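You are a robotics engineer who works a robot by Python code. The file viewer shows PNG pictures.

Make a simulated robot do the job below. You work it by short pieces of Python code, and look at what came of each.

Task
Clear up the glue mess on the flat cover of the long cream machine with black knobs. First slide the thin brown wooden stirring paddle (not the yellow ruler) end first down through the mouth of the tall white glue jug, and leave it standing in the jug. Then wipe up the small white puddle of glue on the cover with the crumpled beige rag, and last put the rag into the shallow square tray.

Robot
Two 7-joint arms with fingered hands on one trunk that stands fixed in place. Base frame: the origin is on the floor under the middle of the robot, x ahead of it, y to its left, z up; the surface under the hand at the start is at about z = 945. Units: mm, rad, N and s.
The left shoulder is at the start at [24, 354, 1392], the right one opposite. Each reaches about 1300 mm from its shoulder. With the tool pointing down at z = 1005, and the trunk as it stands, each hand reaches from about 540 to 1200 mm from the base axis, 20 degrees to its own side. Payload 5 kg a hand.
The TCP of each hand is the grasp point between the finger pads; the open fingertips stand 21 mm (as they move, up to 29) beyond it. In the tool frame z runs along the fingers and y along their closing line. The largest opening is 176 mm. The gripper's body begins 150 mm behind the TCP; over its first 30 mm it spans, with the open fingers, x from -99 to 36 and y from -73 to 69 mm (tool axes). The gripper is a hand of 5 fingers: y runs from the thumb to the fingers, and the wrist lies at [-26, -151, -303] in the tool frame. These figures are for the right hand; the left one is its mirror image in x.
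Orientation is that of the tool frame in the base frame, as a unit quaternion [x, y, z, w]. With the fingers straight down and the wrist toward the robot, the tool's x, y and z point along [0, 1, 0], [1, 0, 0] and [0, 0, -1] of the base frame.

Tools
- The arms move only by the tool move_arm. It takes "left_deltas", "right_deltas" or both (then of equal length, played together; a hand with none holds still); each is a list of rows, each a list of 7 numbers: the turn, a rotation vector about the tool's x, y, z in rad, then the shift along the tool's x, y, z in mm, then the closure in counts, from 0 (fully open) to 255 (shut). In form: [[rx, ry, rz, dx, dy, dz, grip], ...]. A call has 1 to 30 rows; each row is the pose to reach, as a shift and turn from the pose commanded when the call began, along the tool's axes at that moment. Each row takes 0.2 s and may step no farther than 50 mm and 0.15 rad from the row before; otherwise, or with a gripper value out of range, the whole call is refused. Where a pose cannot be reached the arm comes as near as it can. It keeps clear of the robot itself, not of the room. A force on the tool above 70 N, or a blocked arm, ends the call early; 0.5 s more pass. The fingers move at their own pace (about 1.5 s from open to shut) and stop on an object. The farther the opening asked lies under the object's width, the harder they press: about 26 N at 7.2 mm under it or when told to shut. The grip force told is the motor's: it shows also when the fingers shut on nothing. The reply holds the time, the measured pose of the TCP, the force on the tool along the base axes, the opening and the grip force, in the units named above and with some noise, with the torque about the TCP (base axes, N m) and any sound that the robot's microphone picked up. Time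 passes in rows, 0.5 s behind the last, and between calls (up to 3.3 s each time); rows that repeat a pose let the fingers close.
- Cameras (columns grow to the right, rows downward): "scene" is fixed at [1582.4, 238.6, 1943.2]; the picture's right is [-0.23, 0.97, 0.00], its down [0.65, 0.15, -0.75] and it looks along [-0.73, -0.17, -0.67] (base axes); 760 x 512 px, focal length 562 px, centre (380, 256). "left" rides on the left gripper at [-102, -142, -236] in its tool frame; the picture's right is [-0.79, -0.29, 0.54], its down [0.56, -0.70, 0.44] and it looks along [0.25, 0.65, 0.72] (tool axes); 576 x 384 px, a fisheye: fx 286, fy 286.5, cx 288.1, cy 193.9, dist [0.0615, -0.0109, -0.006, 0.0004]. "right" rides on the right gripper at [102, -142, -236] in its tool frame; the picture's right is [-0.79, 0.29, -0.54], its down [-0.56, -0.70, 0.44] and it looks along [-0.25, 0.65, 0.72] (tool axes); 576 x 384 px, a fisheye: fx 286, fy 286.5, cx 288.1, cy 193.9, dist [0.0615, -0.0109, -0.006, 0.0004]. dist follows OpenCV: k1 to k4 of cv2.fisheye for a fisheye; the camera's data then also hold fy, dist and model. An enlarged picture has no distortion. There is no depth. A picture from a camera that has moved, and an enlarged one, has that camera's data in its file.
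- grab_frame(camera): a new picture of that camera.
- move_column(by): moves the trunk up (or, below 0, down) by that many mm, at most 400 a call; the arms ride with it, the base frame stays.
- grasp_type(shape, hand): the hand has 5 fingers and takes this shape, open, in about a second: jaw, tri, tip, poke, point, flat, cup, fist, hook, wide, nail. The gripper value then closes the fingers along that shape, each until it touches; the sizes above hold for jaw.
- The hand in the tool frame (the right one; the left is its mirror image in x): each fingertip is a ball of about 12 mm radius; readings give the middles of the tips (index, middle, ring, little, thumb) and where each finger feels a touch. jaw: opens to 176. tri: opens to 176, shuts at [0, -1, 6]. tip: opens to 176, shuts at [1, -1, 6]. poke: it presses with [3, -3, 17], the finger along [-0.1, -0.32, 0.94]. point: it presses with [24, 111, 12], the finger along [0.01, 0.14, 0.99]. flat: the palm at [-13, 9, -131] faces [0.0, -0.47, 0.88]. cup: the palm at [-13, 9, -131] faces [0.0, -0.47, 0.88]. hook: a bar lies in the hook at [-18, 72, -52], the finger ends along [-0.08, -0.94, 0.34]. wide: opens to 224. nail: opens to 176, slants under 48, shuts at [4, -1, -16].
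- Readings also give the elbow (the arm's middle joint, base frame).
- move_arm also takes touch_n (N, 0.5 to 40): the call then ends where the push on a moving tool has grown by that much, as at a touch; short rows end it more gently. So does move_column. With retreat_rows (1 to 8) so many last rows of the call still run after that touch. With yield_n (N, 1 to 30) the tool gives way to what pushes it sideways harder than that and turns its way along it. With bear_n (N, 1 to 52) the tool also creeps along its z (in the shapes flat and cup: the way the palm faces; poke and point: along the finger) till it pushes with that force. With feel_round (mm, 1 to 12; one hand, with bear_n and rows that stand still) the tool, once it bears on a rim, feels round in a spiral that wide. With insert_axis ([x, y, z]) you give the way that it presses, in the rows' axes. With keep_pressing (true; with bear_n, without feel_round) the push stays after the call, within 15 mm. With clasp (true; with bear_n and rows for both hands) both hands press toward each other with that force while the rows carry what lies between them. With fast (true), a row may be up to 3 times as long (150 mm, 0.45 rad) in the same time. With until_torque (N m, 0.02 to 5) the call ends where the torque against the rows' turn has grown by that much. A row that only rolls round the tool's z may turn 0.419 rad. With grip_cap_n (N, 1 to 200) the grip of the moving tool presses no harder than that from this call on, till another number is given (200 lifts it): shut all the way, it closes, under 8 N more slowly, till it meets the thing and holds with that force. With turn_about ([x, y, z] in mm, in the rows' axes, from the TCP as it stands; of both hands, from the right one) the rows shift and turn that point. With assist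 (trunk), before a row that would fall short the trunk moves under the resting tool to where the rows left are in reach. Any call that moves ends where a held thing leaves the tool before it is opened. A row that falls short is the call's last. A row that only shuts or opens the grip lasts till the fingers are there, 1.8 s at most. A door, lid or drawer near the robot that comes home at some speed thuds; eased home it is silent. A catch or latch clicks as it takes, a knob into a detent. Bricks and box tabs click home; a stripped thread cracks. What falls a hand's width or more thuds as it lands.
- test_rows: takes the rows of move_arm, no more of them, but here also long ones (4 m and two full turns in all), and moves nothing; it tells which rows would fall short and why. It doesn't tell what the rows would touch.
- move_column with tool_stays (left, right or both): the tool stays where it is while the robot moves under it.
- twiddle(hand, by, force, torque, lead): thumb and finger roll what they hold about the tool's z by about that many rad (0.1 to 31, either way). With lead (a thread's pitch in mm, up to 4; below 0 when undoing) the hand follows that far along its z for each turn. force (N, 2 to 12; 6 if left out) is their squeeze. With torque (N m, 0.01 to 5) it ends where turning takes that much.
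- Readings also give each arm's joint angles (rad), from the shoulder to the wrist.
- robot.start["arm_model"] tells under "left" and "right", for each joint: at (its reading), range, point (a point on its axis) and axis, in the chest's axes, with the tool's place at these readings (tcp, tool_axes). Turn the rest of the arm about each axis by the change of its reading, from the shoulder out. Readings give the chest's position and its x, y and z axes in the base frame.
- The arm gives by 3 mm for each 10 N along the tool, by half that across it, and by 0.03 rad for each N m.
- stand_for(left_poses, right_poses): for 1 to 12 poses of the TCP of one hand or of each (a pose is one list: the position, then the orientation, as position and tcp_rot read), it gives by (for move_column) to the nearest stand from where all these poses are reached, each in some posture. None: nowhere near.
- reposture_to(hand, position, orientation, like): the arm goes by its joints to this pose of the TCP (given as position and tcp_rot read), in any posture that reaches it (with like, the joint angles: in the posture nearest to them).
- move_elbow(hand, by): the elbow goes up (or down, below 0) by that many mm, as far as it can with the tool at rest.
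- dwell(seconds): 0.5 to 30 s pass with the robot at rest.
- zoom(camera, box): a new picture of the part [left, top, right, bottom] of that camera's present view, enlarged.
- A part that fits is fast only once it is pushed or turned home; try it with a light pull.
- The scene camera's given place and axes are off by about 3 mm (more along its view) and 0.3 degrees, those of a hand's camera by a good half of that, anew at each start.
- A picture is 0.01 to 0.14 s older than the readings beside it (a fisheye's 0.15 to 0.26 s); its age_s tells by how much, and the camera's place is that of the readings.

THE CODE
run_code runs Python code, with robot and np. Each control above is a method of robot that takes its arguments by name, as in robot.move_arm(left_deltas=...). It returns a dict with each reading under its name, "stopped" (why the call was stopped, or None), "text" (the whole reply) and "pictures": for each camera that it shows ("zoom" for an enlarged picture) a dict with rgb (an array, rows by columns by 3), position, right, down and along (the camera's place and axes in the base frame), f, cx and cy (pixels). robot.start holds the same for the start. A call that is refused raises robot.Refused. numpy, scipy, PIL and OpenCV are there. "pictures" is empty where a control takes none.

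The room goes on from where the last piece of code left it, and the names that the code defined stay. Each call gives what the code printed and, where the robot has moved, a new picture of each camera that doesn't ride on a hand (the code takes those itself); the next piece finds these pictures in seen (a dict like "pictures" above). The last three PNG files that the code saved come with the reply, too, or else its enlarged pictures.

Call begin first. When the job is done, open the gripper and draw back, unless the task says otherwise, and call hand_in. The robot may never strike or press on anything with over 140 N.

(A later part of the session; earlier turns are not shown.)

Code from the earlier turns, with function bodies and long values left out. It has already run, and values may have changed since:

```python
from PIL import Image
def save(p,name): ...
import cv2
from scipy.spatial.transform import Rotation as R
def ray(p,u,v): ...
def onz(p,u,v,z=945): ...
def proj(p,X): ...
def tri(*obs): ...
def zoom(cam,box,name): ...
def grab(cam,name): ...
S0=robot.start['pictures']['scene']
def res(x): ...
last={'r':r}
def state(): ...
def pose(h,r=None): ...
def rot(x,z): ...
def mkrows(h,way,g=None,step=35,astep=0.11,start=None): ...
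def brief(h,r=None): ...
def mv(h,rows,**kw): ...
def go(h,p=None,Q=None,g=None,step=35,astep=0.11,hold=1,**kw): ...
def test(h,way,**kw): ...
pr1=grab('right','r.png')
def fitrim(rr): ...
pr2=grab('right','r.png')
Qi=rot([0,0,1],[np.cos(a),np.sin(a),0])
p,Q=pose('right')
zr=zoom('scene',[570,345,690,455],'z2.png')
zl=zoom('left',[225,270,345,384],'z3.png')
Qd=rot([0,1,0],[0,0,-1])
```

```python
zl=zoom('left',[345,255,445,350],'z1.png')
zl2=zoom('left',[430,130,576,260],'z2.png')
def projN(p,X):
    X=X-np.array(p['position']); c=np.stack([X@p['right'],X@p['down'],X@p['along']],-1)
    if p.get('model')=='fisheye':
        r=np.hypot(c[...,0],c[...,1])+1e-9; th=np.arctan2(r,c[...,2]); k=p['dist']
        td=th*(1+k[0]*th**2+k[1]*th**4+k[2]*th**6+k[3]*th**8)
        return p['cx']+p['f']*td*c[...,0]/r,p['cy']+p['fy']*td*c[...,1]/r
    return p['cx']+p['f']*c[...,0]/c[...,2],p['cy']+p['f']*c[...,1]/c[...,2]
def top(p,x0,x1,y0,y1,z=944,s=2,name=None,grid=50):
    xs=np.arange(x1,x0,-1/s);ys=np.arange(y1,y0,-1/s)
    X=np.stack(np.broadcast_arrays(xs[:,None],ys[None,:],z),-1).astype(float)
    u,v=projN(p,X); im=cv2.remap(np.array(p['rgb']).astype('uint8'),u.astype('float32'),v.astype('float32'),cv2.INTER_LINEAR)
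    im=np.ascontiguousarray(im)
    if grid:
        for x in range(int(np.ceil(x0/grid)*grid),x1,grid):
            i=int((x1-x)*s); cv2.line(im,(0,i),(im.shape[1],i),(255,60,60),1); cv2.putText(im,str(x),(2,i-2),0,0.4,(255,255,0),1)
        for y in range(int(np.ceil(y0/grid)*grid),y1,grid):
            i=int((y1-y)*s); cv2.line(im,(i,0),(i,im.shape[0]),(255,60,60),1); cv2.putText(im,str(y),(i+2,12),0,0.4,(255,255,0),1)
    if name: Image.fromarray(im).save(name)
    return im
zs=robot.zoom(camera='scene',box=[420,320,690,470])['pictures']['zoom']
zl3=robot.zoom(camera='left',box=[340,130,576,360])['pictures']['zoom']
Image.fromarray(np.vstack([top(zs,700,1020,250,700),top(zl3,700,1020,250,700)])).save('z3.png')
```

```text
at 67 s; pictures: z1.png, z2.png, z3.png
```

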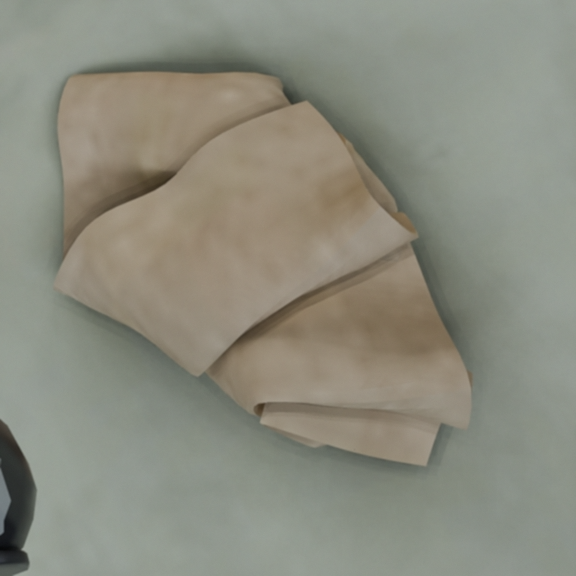

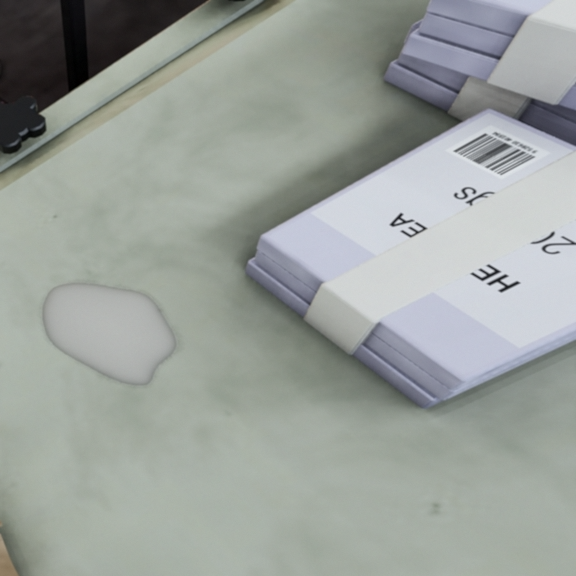

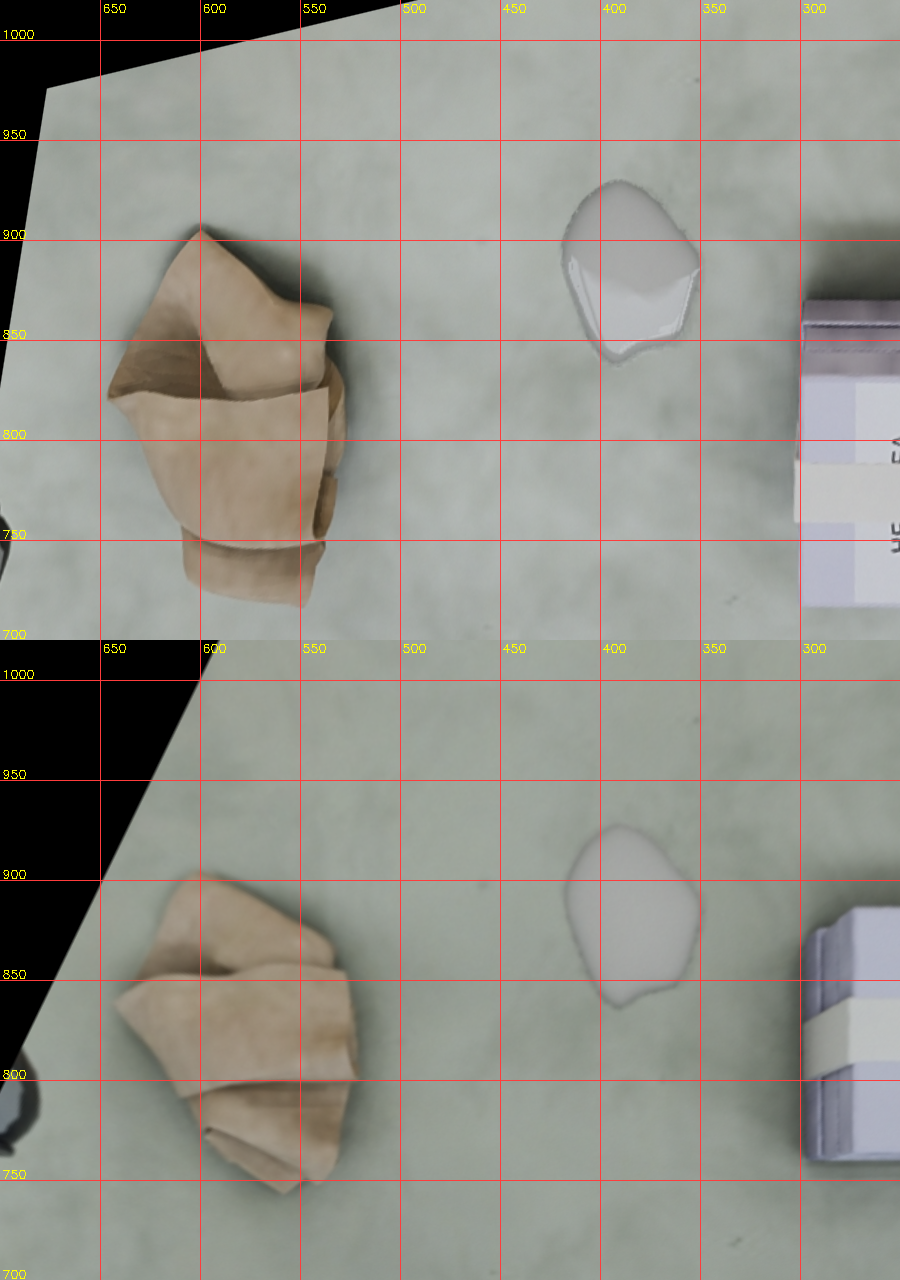

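```python
go('left',[822,562,1050],Qd,g=125,step=25)
pl2=grab('left','l.png')
go('left',[822,562,970],Qd,step=4,touch_n=4)
print(last['r']['left_fingertips'])
zr=zoom('scene',[560,320,720,460],'z2.png')
zl=zoom('left',[220,160,400,330],'z3.png')
```

```text
left p [ 821.6  562.1 1051.2] x [0.01 1.   0.  ] z [ 0.  0. -1.] F [-0.5, 1.1, 0.5] None T [-0.01, -0.01, 0.0] gap 88.5 gf 0.1 stop None
left p [821.5 563.2 970.2] x [-0.  1.  0.] z [-0.  0. -1.] F [0.0, -0.8, 1.4] None T [-0.01, 0.08, 0.02] gap 89.7 gf 0.1 stop None
[[-9.4, 58.1, 7.2], [19.1, 56.8, 7.8], [48.4, 59.2, -0.7], [73.7, 61.9, -20.5], [0.2, -59.4, 4.3]]
at 75 s; pictures: scene, l.png, z2.png, z3.png
```

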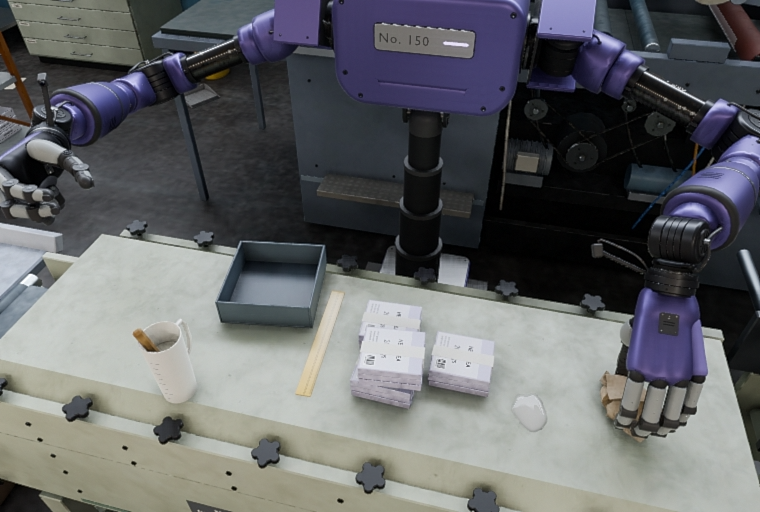

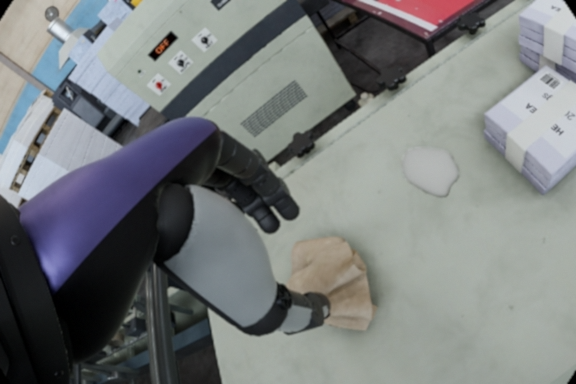

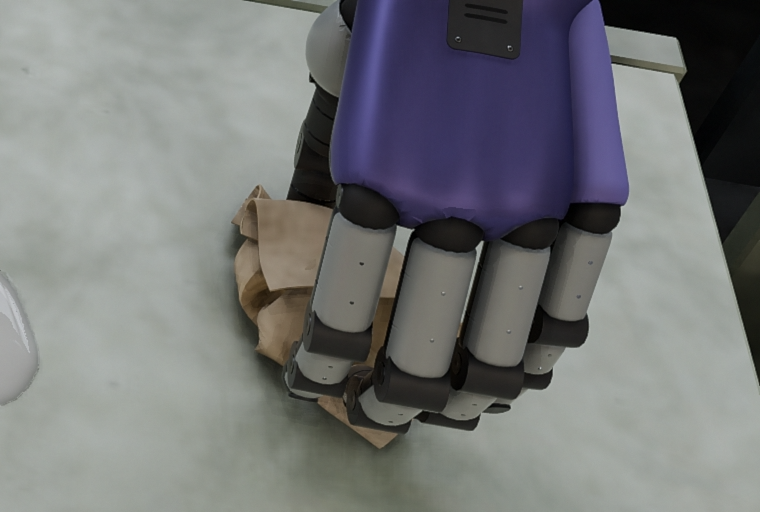

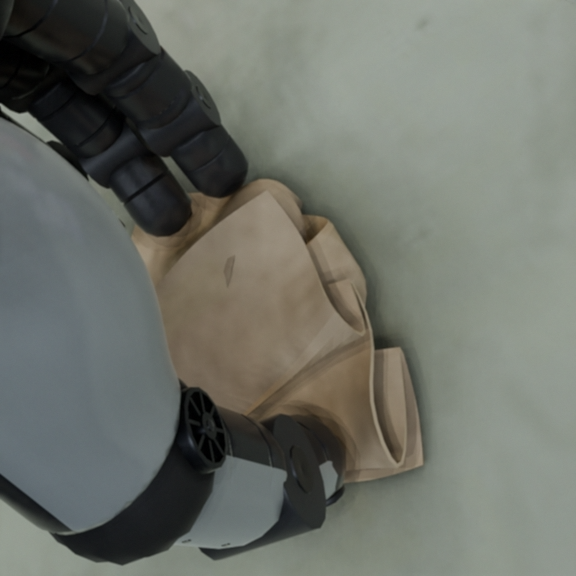

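```python
mv('left',[[0,0,0,0,0,-1.5,g] for g in [140,155,170,185,200,215,230,245,255,255,255]])
print(last['r']['left_fingertips'])
zr=zoom('scene',[560,320,720,460],'z2.png')
zl=zoom('left',[220,160,400,330],'z3.png')
```

```text
left p [821.8 559.8 973.8] x [-0.    1.   -0.01] z [ 0.   -0.01 -1.  ] F [0.0, -1.0, 3.9] [-0.33, -0.17, 2.17] T [0.01, 0.05, -0.01] gap 24.0 gf 26.0 stop None
[[-10.4, 21.2, 5.9], [18.7, 21.7, 6.4], [48.6, 20.3, 0.1], [75.1, 24.2, -21.5], [-1.0, -10.9, -0.7]]
at 78 s; pictures: scene, z2.png, z3.png
```

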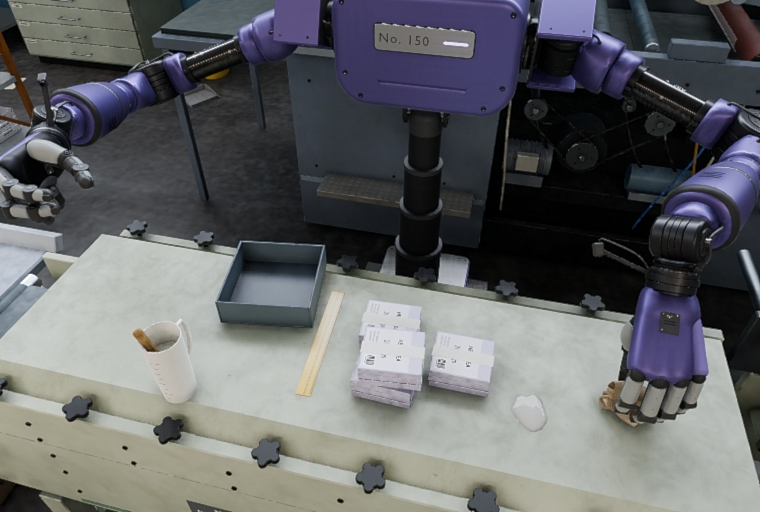

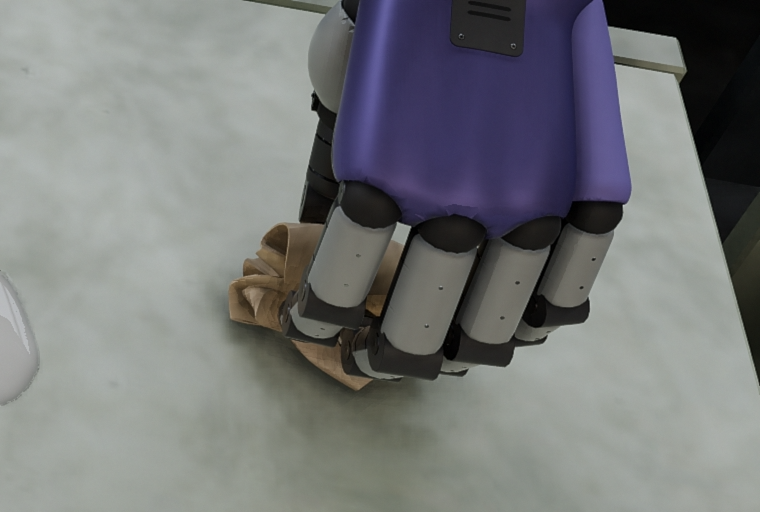

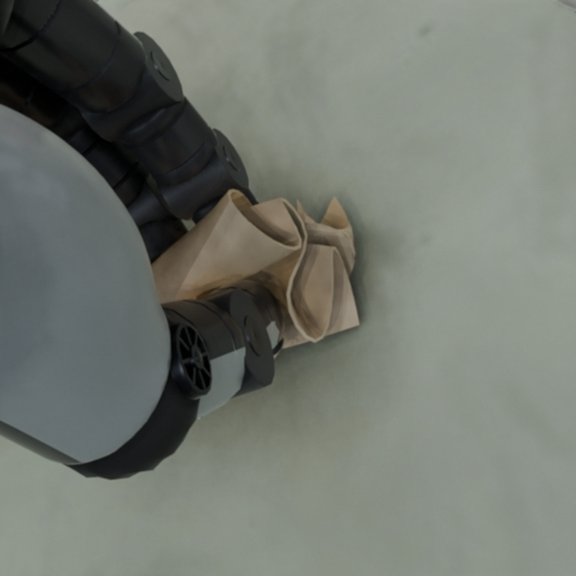

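```python
go('left',[822,560,1020],Qd,step=8,hold=0)
go('left',[830,520,1070],Qd,step=15)
zr=zoom('scene',[550,300,710,440],'z2.png')
zl=zoom('left',[220,160,400,330],'z3.png')
pr=grab('right','r.png')
```

```text
left p [ 822.8  562.6 1018.3] x [0. 1. 0.] z [-0.  0. -1.] F [0.5, 0.7, -1.1] None T [0.03, 0.04, -0.03] gap 17.5 gf 26.3 stop None
left p [ 828.5  518.5 1069.6] x [-0.  1.  0.] z [-0.  0. -1.] F [0.4, -0.4, -0.1] None T [0.06, 0.0, 0.0] gap 14.8 gf 25.8 stop None
at 81 s; pictures: scene, z2.png, z3.png, r.png
```

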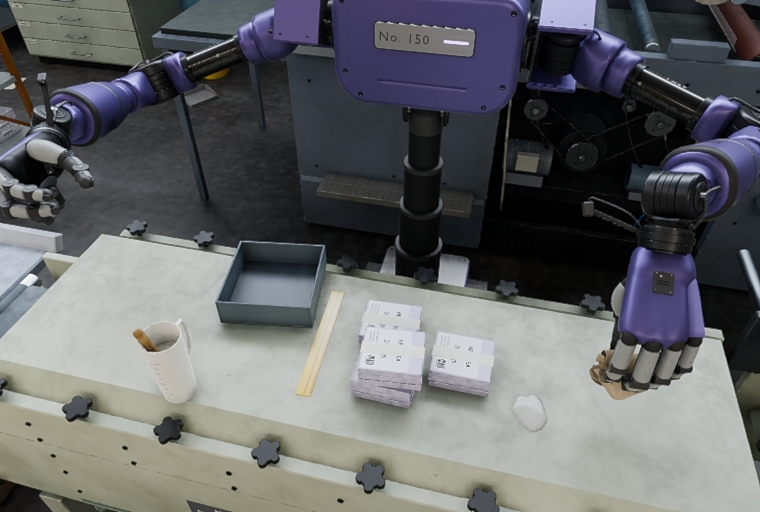

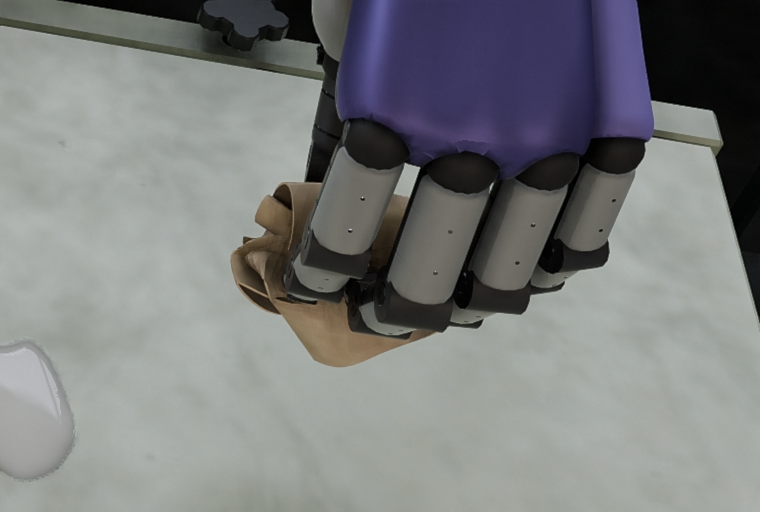

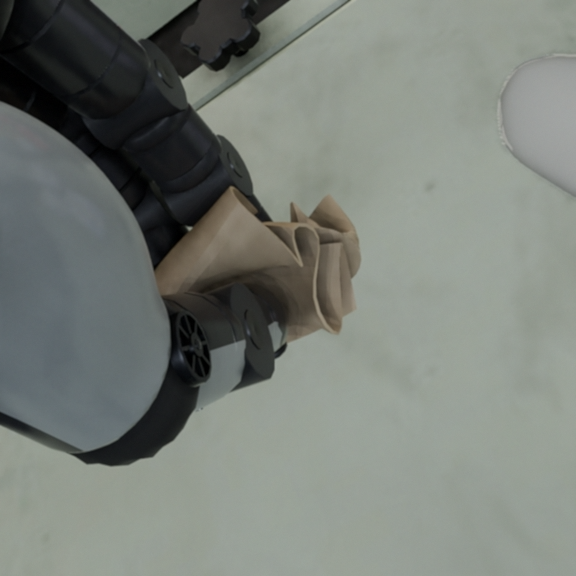

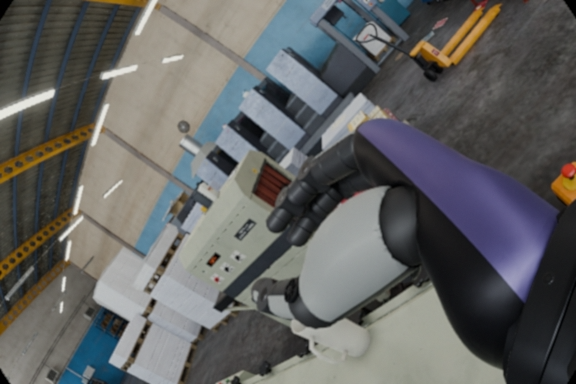

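```python
print(proj(pr,[828,518,1050]), last['r']['left_fingertips'])
# turn the right hand so that its camera sees the puddle area from the side
for yaw,pit in [(90,-25),(100,-30),(110,-35)]:
    a=np.radians(yaw);b=np.radians(pit)
    Qv=rot([0,0,1],[np.cos(a)*np.cos(b),np.sin(a)*np.cos(b),np.sin(b)])
    P=np.array([830,-350,1300.])
    cam=dict(pr); cam['position']=P+Qv.apply([102,-142,-236]); cam['right']=Qv.apply([-0.79,0.29,-0.54]);cam['down']=Qv.apply([-0.56,-0.70,0.44]);cam['along']=Qv.apply([-0.25,0.65,0.72])
    print(yaw,cam['position'],proj(cam,[828,518,1050]),proj(cam,[884,386,945]))
```

```text
[170.96 436.24] [[-10.8, 18.8, 6.8], [19.3, 19.0, 6.2], [47.8, 15.4, 1.2], [73.5, 18.1, -20.9], [-0.9, -10.9, 1.7]]
90 [ 688.   -520.78 1492.18] [121.98 298.66] [167.84 304.82]
100 [ 716.79 -525.71 1506.33] [127.33 253.3 ] [170.83 265.33]
110 [ 742.67 -525.25 1518.92] [138.27 211.08] [178.94 228.99]
at 81 s; pictures: none, as the robot has not moved
```

```python
a=np.radians(95);b=np.radians(-18)
Qv=rot([0,0,1],[np.cos(a)*np.cos(b),np.sin(a)*np.cos(b),np.sin(b)])
test('right',[([820,-480,1230],Qv)])
go('right',[820,-480,1230],Qv,step=25)
pr=grab('right','r.png'); u,v=proj(pr,[828,518,1050]); print(u,v)
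zz=zoom('right',[int(u-35),int(v-35),int(u+35),min(384,int(v+35))],'z1.png')
```

```text
every row is in reach
right fingertips at the last pose, as now bent (base frame): [[856.0, -466.0, 1243.0], [858.0, -475.0, 1214.0], [817.0, -587.0, 1219.0], [816.0, -605.0, 1204.0], [779.0, -480.0, 1229.0]]
right p [ 819.1 -480.1 1229.4] x [-0.03  0.31  0.95] z [-0.08  0.95 -0.31] F [0.3, -0.1, 0.1] None T [0.03, 0.01, 0.03] gap 50.6 gf 0.0 stop None
132.91000291082733 282.28691531886705
at 84 s; pictures: scene, r.png, z1.png
```

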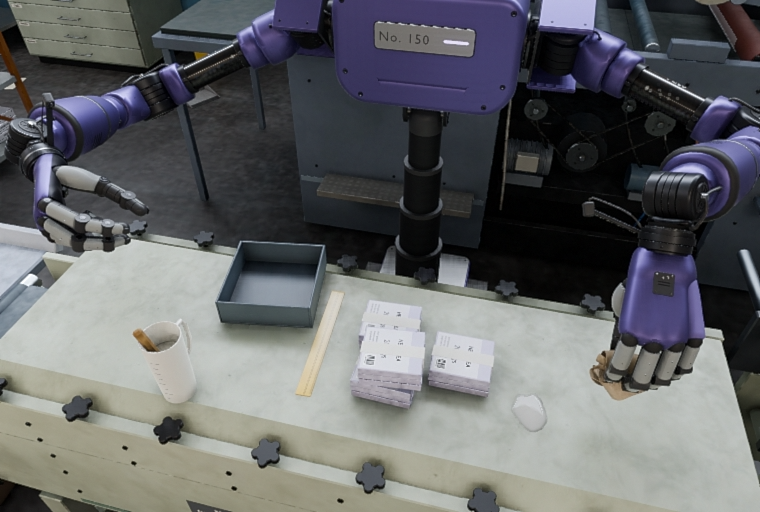

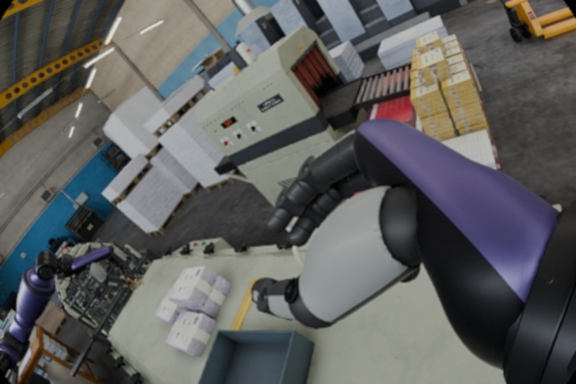

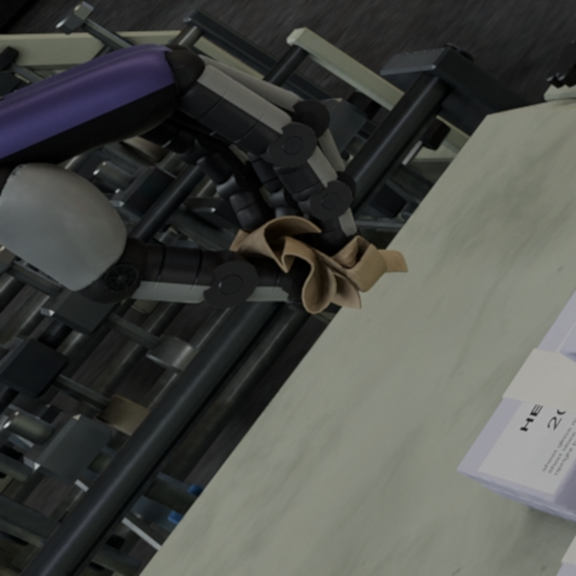

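```python
test('left',[([985,388,1040],Qd),([965,388,970],Qd),([800,388,970],Qd)])
go('left',[985,388,1040],Qd,step=25)
go('left',[972,388,990],Qd,step=6,touch_n=4)
if not last['r']['stopped']: go('left',[965,388,966],Qd,step=2,touch_n=4)
def look(tag=''):
    global zr,zl,zz
    zr=zoom('scene',[460,350,640,500],'z1.png')
    zl=zoom('left',[220,160,440,384],'z2.png')
    p,_=pose('left'); u,v=proj(pr,p-[0,0,15]); zz=zoom('right',[int(u-30),int(v-30),int(u+30),min(384,int(v+30))],'z3.png')
look()
```

```text
every row is in reach
left fingertips at the last pose, as now bent (base frame): [[819.0, 378.0, 963.0], [819.0, 408.0, 964.0], [816.0, 437.0, 969.0], [818.0, 463.0, 991.0], [789.0, 388.0, 968.0]]
left p [ 984.6  389.2 1039.9] x [0. 1. 0.] z [ 0.  0. -1.] F [0.1, 0.5, -0.4] None T [-0.02, 0.05, 0.0] gap 14.8 gf 25.6 stop None
left p [971.6 386.7 989.9] x [0. 1. 0.] z [ 0.  0. -1.] F [0.1, 0.2, -0.1] None T [-0.03, -0.02, -0.02] gap 14.8 gf 26.0 stop None
left p [967.4 389.2 976.9] x [-0.  1.  0.] z [-0.  0. -1.] F [-0.5, -0.4, 2.0] None T [0.03, 0.06, -0.01] gap 14.8 gf 26.0 stop stopped in row 10 (left hand): the force on the tool changed by as much as was asked; the commanded pose now lies on the row's line, as far along as the tool got
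    stopped in row 10 (left hand) the force on the tool changed by as much as was asked; the commanded pose now lies on the row's line, as far along as the tool got
at 91 s; pictures: scene, z1.png, z2.png, z3.png
```

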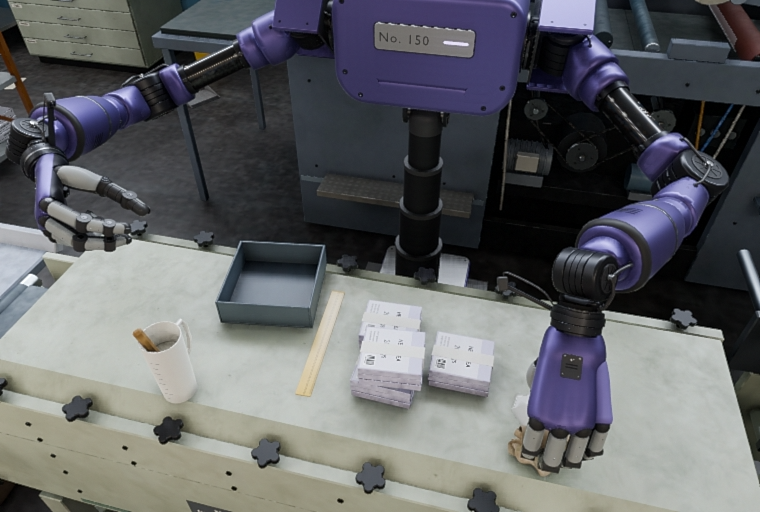

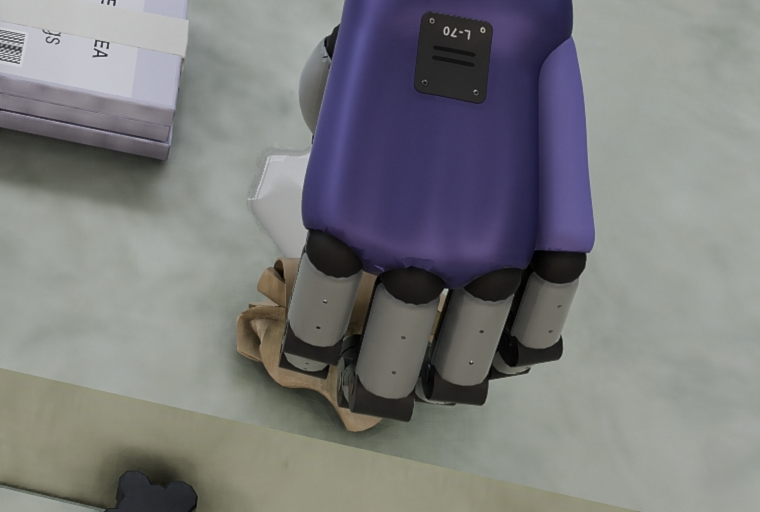

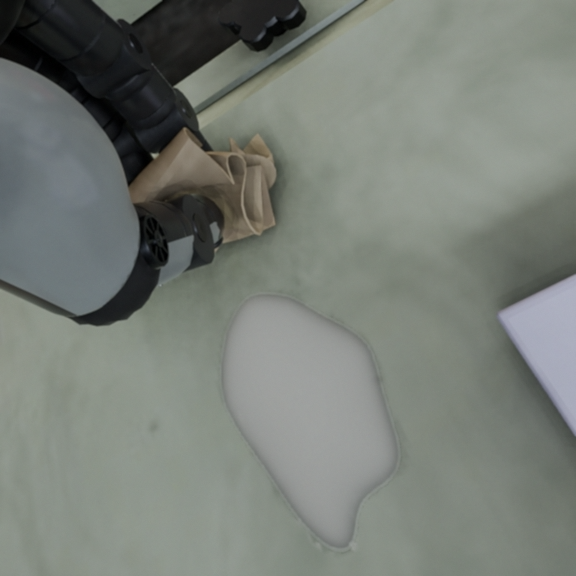

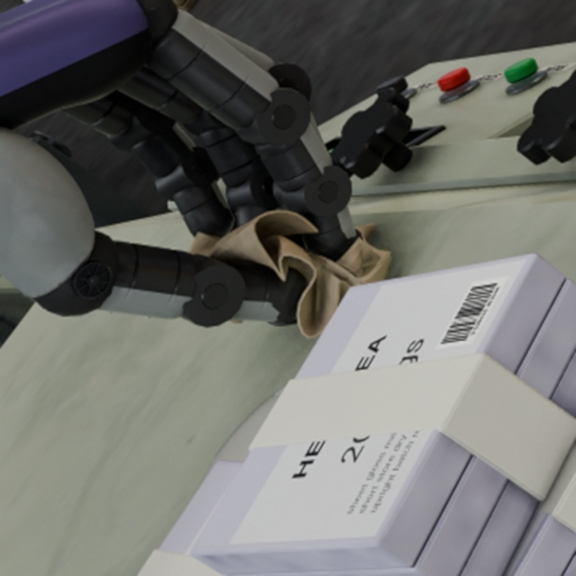

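```python
p,_=pose('left')
go('left',[795,385,p[2]],Qd,step=7,bear_n=5)
zr=zoom('scene',[460,350,640,500],'z1.png')
zl=zoom('left',[220,100,440,330],'z2.png')
```

```text
left p [797.5 383.7 977. ] x [-0.  1. -0.] z [ 0.01 -0.   -1.  ] F [2.6, -0.1, 5.5] None T [-0.02, -0.01, 0.01] gap 14.8 gf 26.0 stop None
at 97 s; pictures: scene, z1.png, z2.png
```

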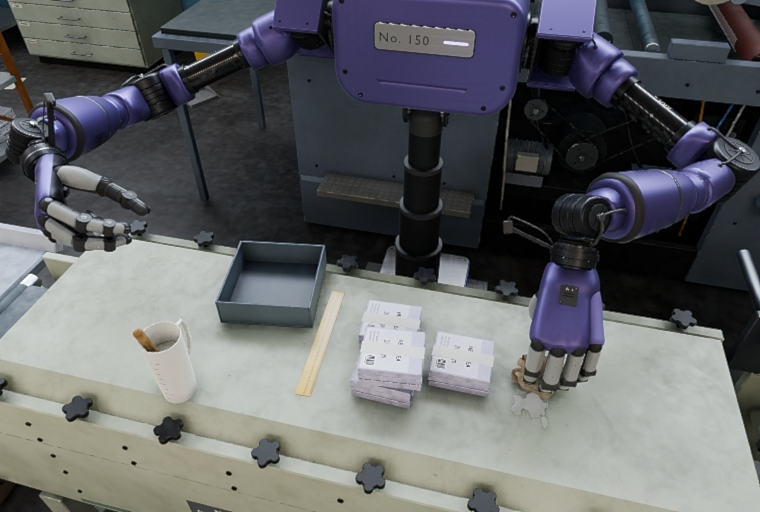

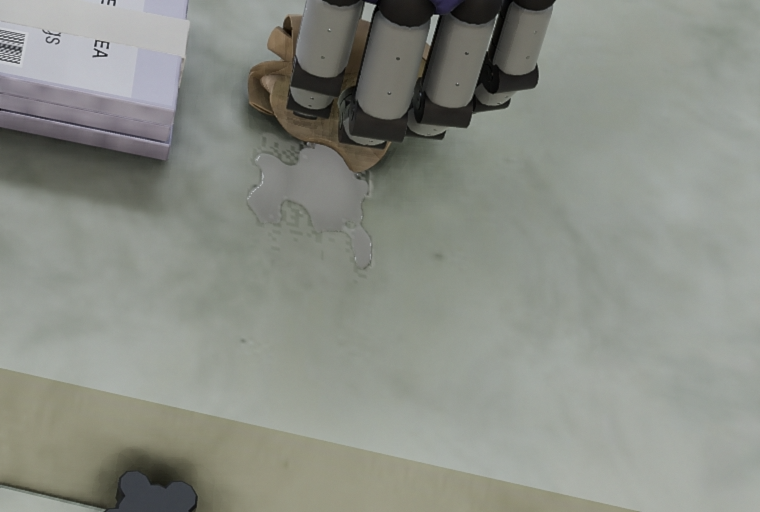

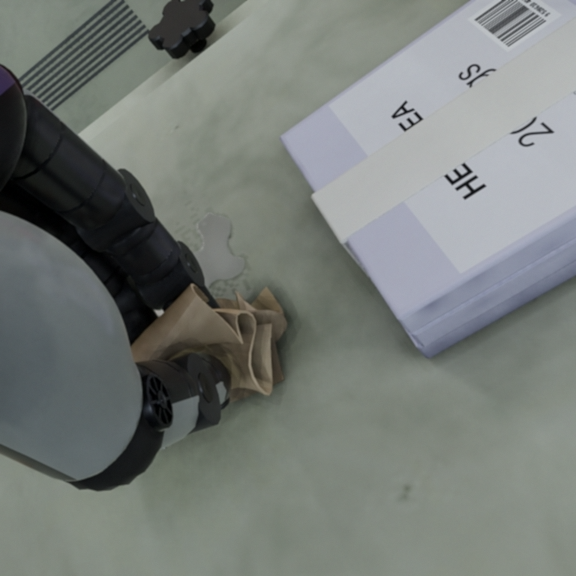

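```python
def stroke(pts,n=6,step=7):
    p,_=pose('left')
    rows=mkrows('left',[([x,y,p[2]],Qd) for x,y in pts],step=step)
    assert len(rows)<=30,len(rows)
    return mv('left',rows,bear_n=n)
stroke([(800,394),(955,394)])
if not last['r']['stopped']: stroke([(955,378),(785,378)])
zr=zoom('scene',[460,350,640,500],'z1.png')
zl=zoom('left',[220,100,440,330],'z2.png')
```

```text
left p [953.9 393.6 973.9] x [0. 1. 0.] z [-0.01  0.   -1.  ] F [-2.4, -0.6, 6.3] None T [0.0, 0.13, 0.0] gap 15.0 gf 26.5 stop None
left p [786.6 378.2 974. ] x [ 0.  1. -0.] z [ 0.02 -0.   -1.  ] F [1.7, -0.8, 7.1] None T [0.02, -0.08, 0.01] gap 15.0 gf 25.9 stop None
at 108 s; pictures: scene, z1.png, z2.png
```

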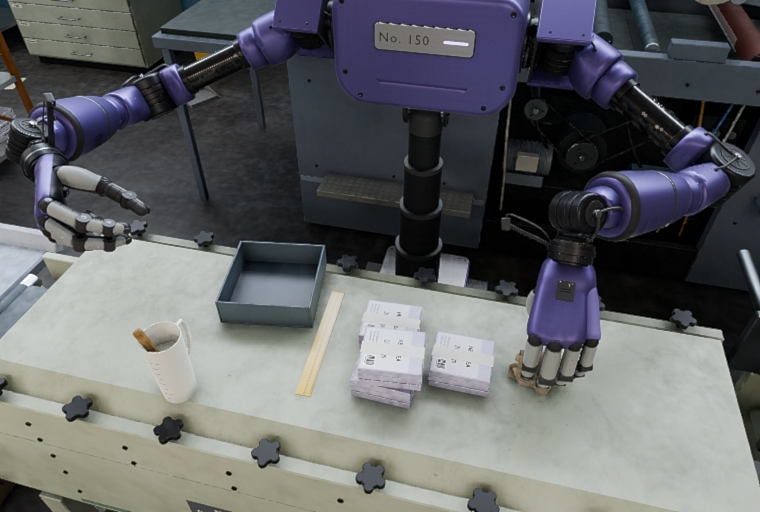

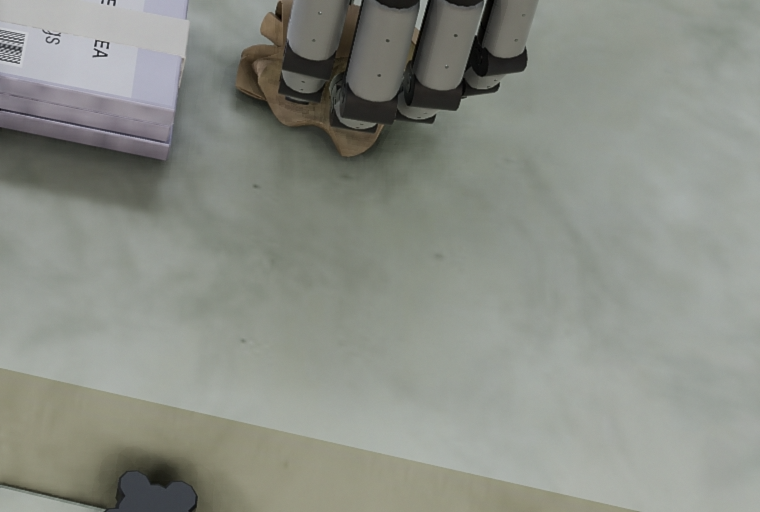

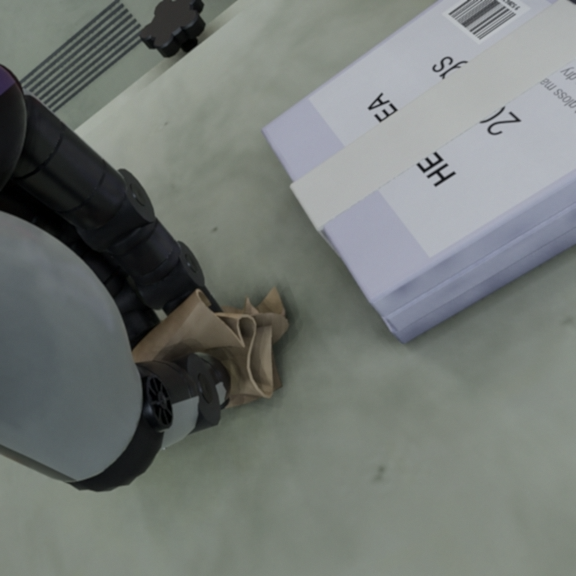

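```python
stroke([(786,403),(955,403)])
if not last['r']['stopped']: stroke([(955,372),(785,372)])
p,_=pose('left')
go('left',[790,385,1030],Qd,step=10,hold=0)
go('left',[800,500,1130],Qd,step=25)
zr=zoom('scene',[470,345,610,480],'z1.png')
pl=grab('left','l.png'); u,v=proj(pl,[870,386,944]); print(u,v)
zl=zoom('left',[int(u-70),int(v-70),int(u+70),int(v+70)],'z2.png')
```

```text
left p [953.7 403.  973.6] x [-0.  1.  0.] z [-0.02  0.   -1.  ] F [-1.3, 0.1, 7.2] None T [0.0, 0.13, 0.05] gap 15.0 gf 25.7 stop None
left p [787.7 372.7 974.6] x [ 0.  1. -0.] z [ 0.02 -0.   -1.  ] F [2.3, 0.9, 6.5] None T [-0.02, -0.06, -0.02] gap 15.0 gf 26.0 stop None
left p [ 786.7  384.1 1025.4] x [ 0.  1. -0.] z [-0.01 -0.   -1.  ] F [0.4, 0.1, -1.6] None T [0.01, -0.01, 0.01] gap 14.9 gf 26.4 stop None
left p [ 800.9  500.6 1130. ] x [-0.  1. -0.] z [ 0. -0. -1.] F [0.8, 0.0, -1.0] None T [-0.01, 0.02, 0.0] gap 14.9 gf 25.7 stop None
399.8099753194245 214.08851207612895
at 125 s; pictures: scene, z1.png, l.png, z2.png
```

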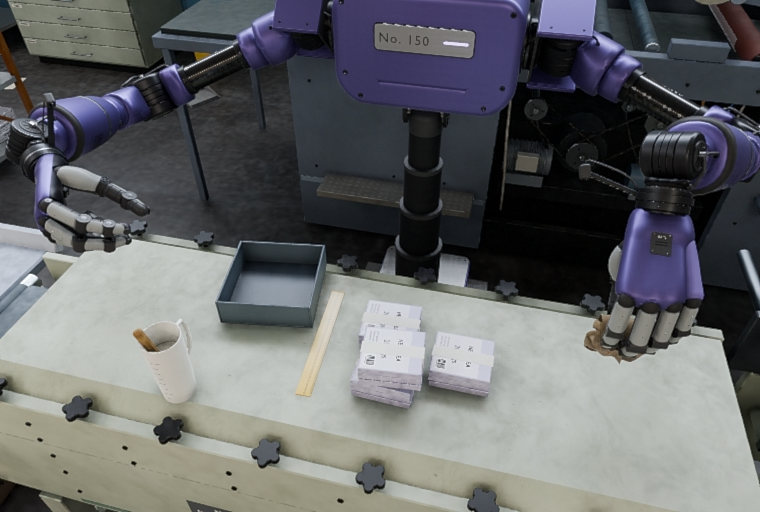

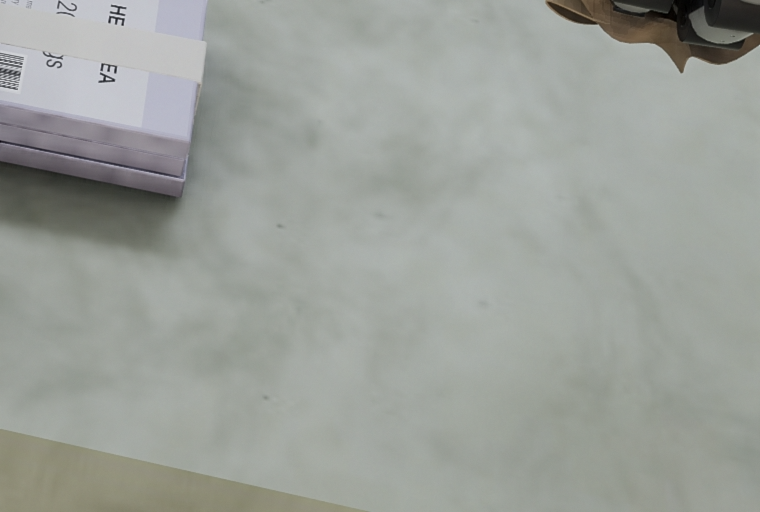

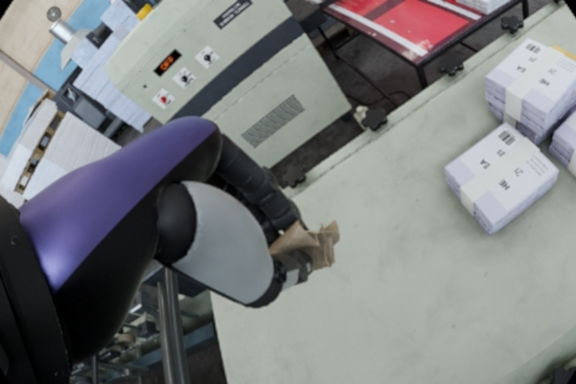

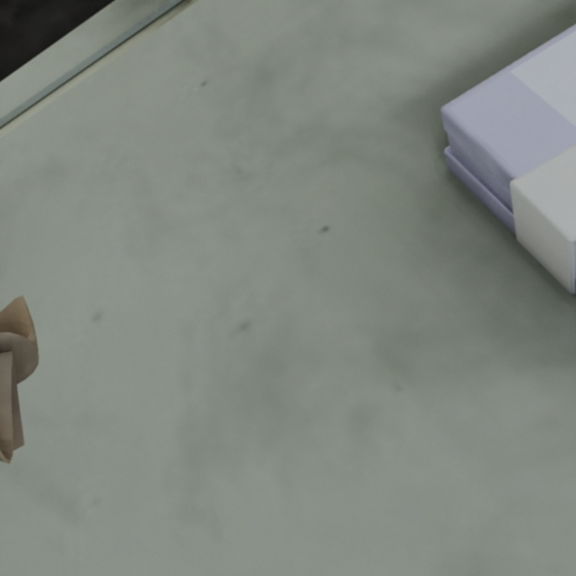

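```python
zt=zoom('scene',[200,225,350,340],'z1.png')
T=[((240,241),(5,200)),((326,245),(None,None)),((314,308),(40,0)),((217,303),(156,67))]
print('corner far right',tri((S0,217,303),(pr2,156,67)),tri((S0,217,303),(pr1,140,124)),tri((S0,314,308),(pr1,39,54)))
for z in [1000,1010]: print([onz(S0,*a,z) for a,_ in T])
go('right',[800,-640,1300],rot([0,0,1],[np.cos(1.1),np.sin(1.1),-0.1]),step=30)
for yaw in [0,-20,-35]:
    Qt=R.from_rotvec([0,0,np.radians(yaw)])*Qd
    print(yaw); test('left',[([760,400,1180],Qd),([700,-225,1180],Qt),([700,-225,1000],Qt)],step=60)
```

```text
corner far right (array([ 805.99, -334.07, 1005.1 ]), [3.7, 3.7]) (array([ 805.18, -334.1 , 1004.46]), [3.3, 3.3]) (array([ 770.54, -115.18, 1001.18]), [7.1, 7.1])
[array([ 581.85, -373.87, 1000.  ]), array([ 545.25, -151.89, 1000.  ]), array([ 762.67, -111.89, 1000.  ]), array([ 799.61, -334.14, 1000.  ])]
[array([ 592.46, -367.37, 1010.  ]), array([ 556.25, -147.75, 1010.  ]), array([ 771.36, -108.17, 1010.  ]), array([ 807.91, -328.07, 1010.  ])]
right p [ 799.4 -641.4 1300.3] x [0.04 0.09 1.  ] z [ 0.45  0.89 -0.1 ] F [-0.1, -0.8, 1.1] None T [-0.04, 0.01, 0.03] gap 50.6 gf 0.1 stop None
0
every row is in reach
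left fingertips at the last pose, as now bent (base frame): [[716.0, -236.0, 994.0], [716.0, -206.0, 995.0], [712.0, -177.0, 1000.0], [715.0, -151.0, 1022.0], [686.0, -226.0, 999.0]]
-20
every row is in reach
left fingertips at the last pose, as now bent (base frame): [[711.0, -242.0, 994.0], [721.0, -213.0, 995.0], [728.0, -185.0, 1000.0], [739.0, -161.0, 1022.0], [686.0, -222.0, 999.0]]
-35
every row is in reach
left fingertips at the last pose, as now bent (base frame): [[706.0, -245.0, 994.0], [723.0, -220.0, 995.0], [737.0, -194.0, 1000.0], [754.0, -175.0, 1022.0], [687.0, -219.0, 999.0]]
at 127 s; pictures: scene, z1.png
```

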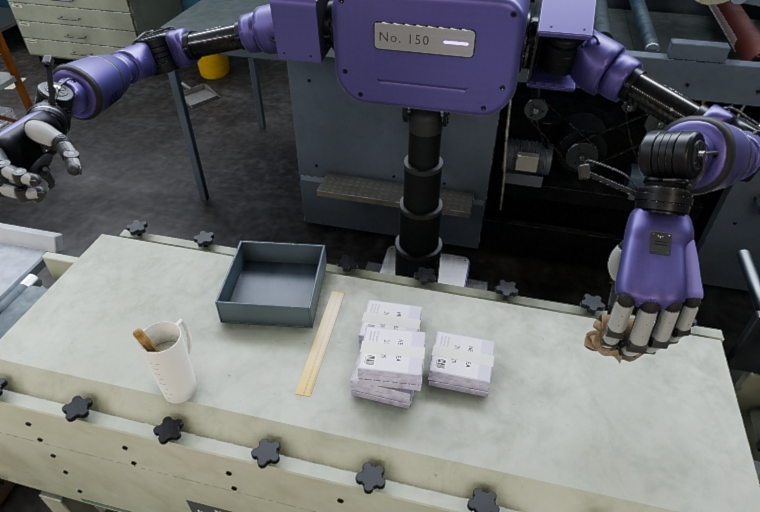

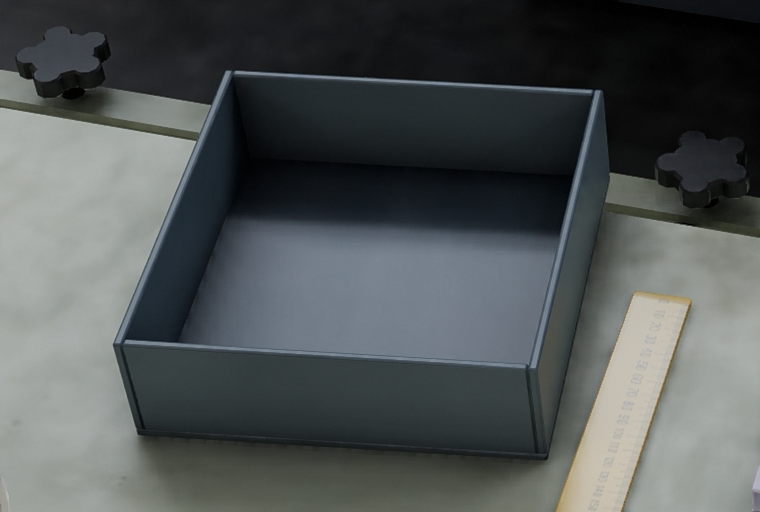

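```python
go('left',[770,420,1170],Qd,step=25,hold=0)
if not last['r']['stopped']: go('left',[676,-250,1170],Qd,step=28)
if not last['r']['stopped']: go('left',[676,-250,1070],Qd,step=15)
print(last['r']['left_elbow'],last['r']['left_joint angles'])
zt=zoom('scene',[180,190,370,340],'z1.png');pl=grab('left','l.png')
```

```text
left p [ 768.   420.2 1171.7] x [-0.    1.    0.01] z [ 0.01  0.01 -1.  ] F [0.0, -0.6, -0.3] None T [0.01, 0.01, -0.05] gap 14.9 gf 26.4 stop None
left p [ 673.5 -248.6 1176.2] x [ 0.01  1.   -0.  ] z [-0.01 -0.   -1.  ] F [0.1, 0.2, -0.9] None T [-0.02, -0.01, -0.02] gap 15.0 gf 25.9 stop None
left p [ 675.4 -252.  1066.1] x [-0.01  1.    0.  ] z [ 0.  0. -1.] F [-0.4, -0.8, -0.4] None T [0.0, 0.02, -0.03] gap 15.0 gf 25.7 stop None
[511.3, 234.0, 1395.0] [1.634, -0.164, -1.609, 1.501, 0.958, -1.597, 1.676]
at 137 s; pictures: scene, z1.png, l.png
```

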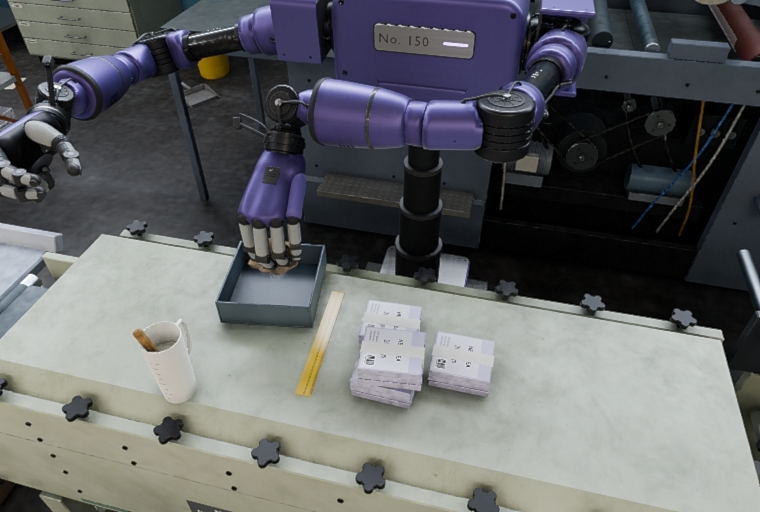

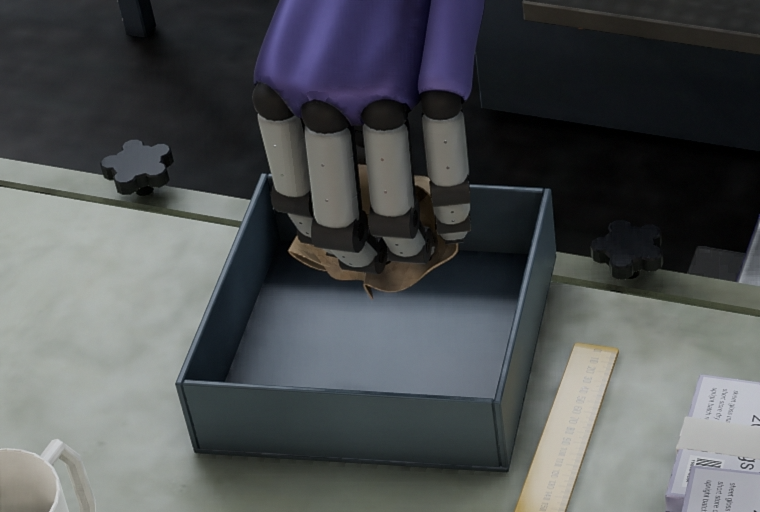

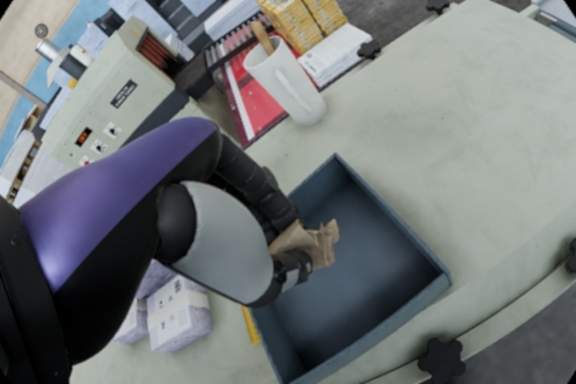

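```python
go('left',[677,-256,988],Qd,step=5,touch_n=3)
mv('left',[[0,0,0,0,0,0,g] for g in [230,210,190,170,150,130,120,120]])
zt=zoom('scene',[180,190,370,340],'z1.png')
p,_=pose('left')
go('left',p+[0,0,90],Qd,step=9)
zt=zoom('scene',[180,190,370,340],'z2.png');pl=grab('left','l.png')
```

```text
left p [ 677.8 -255.6  989.4] x [0. 1. 0.] z [-0.  0. -1.] F [-0.1, -0.4, -1.0] None T [0.03, 0.0, 0.01] gap 15.0 gf 26.2 stop None
left p [ 678.3 -254.2  990.7] x [0. 1. 0.] z [-0.  0. -1.] F [0.1, 0.0, 0.8] [0.11, -0.06, -0.05] T [0.04, -0.01, 0.02] gap 91.5 gf 0.1 stop None
left p [ 677.2 -254.9 1078.4] x [ 0.    1.   -0.01] z [-0.   -0.01 -1.  ] F [-0.6, -0.2, 0.0] None T [-0.03, -0.06, 0.01] gap 91.6 gf 0.1 stop None
at 147 s; pictures: scene, z1.png, z2.png, l.png
```

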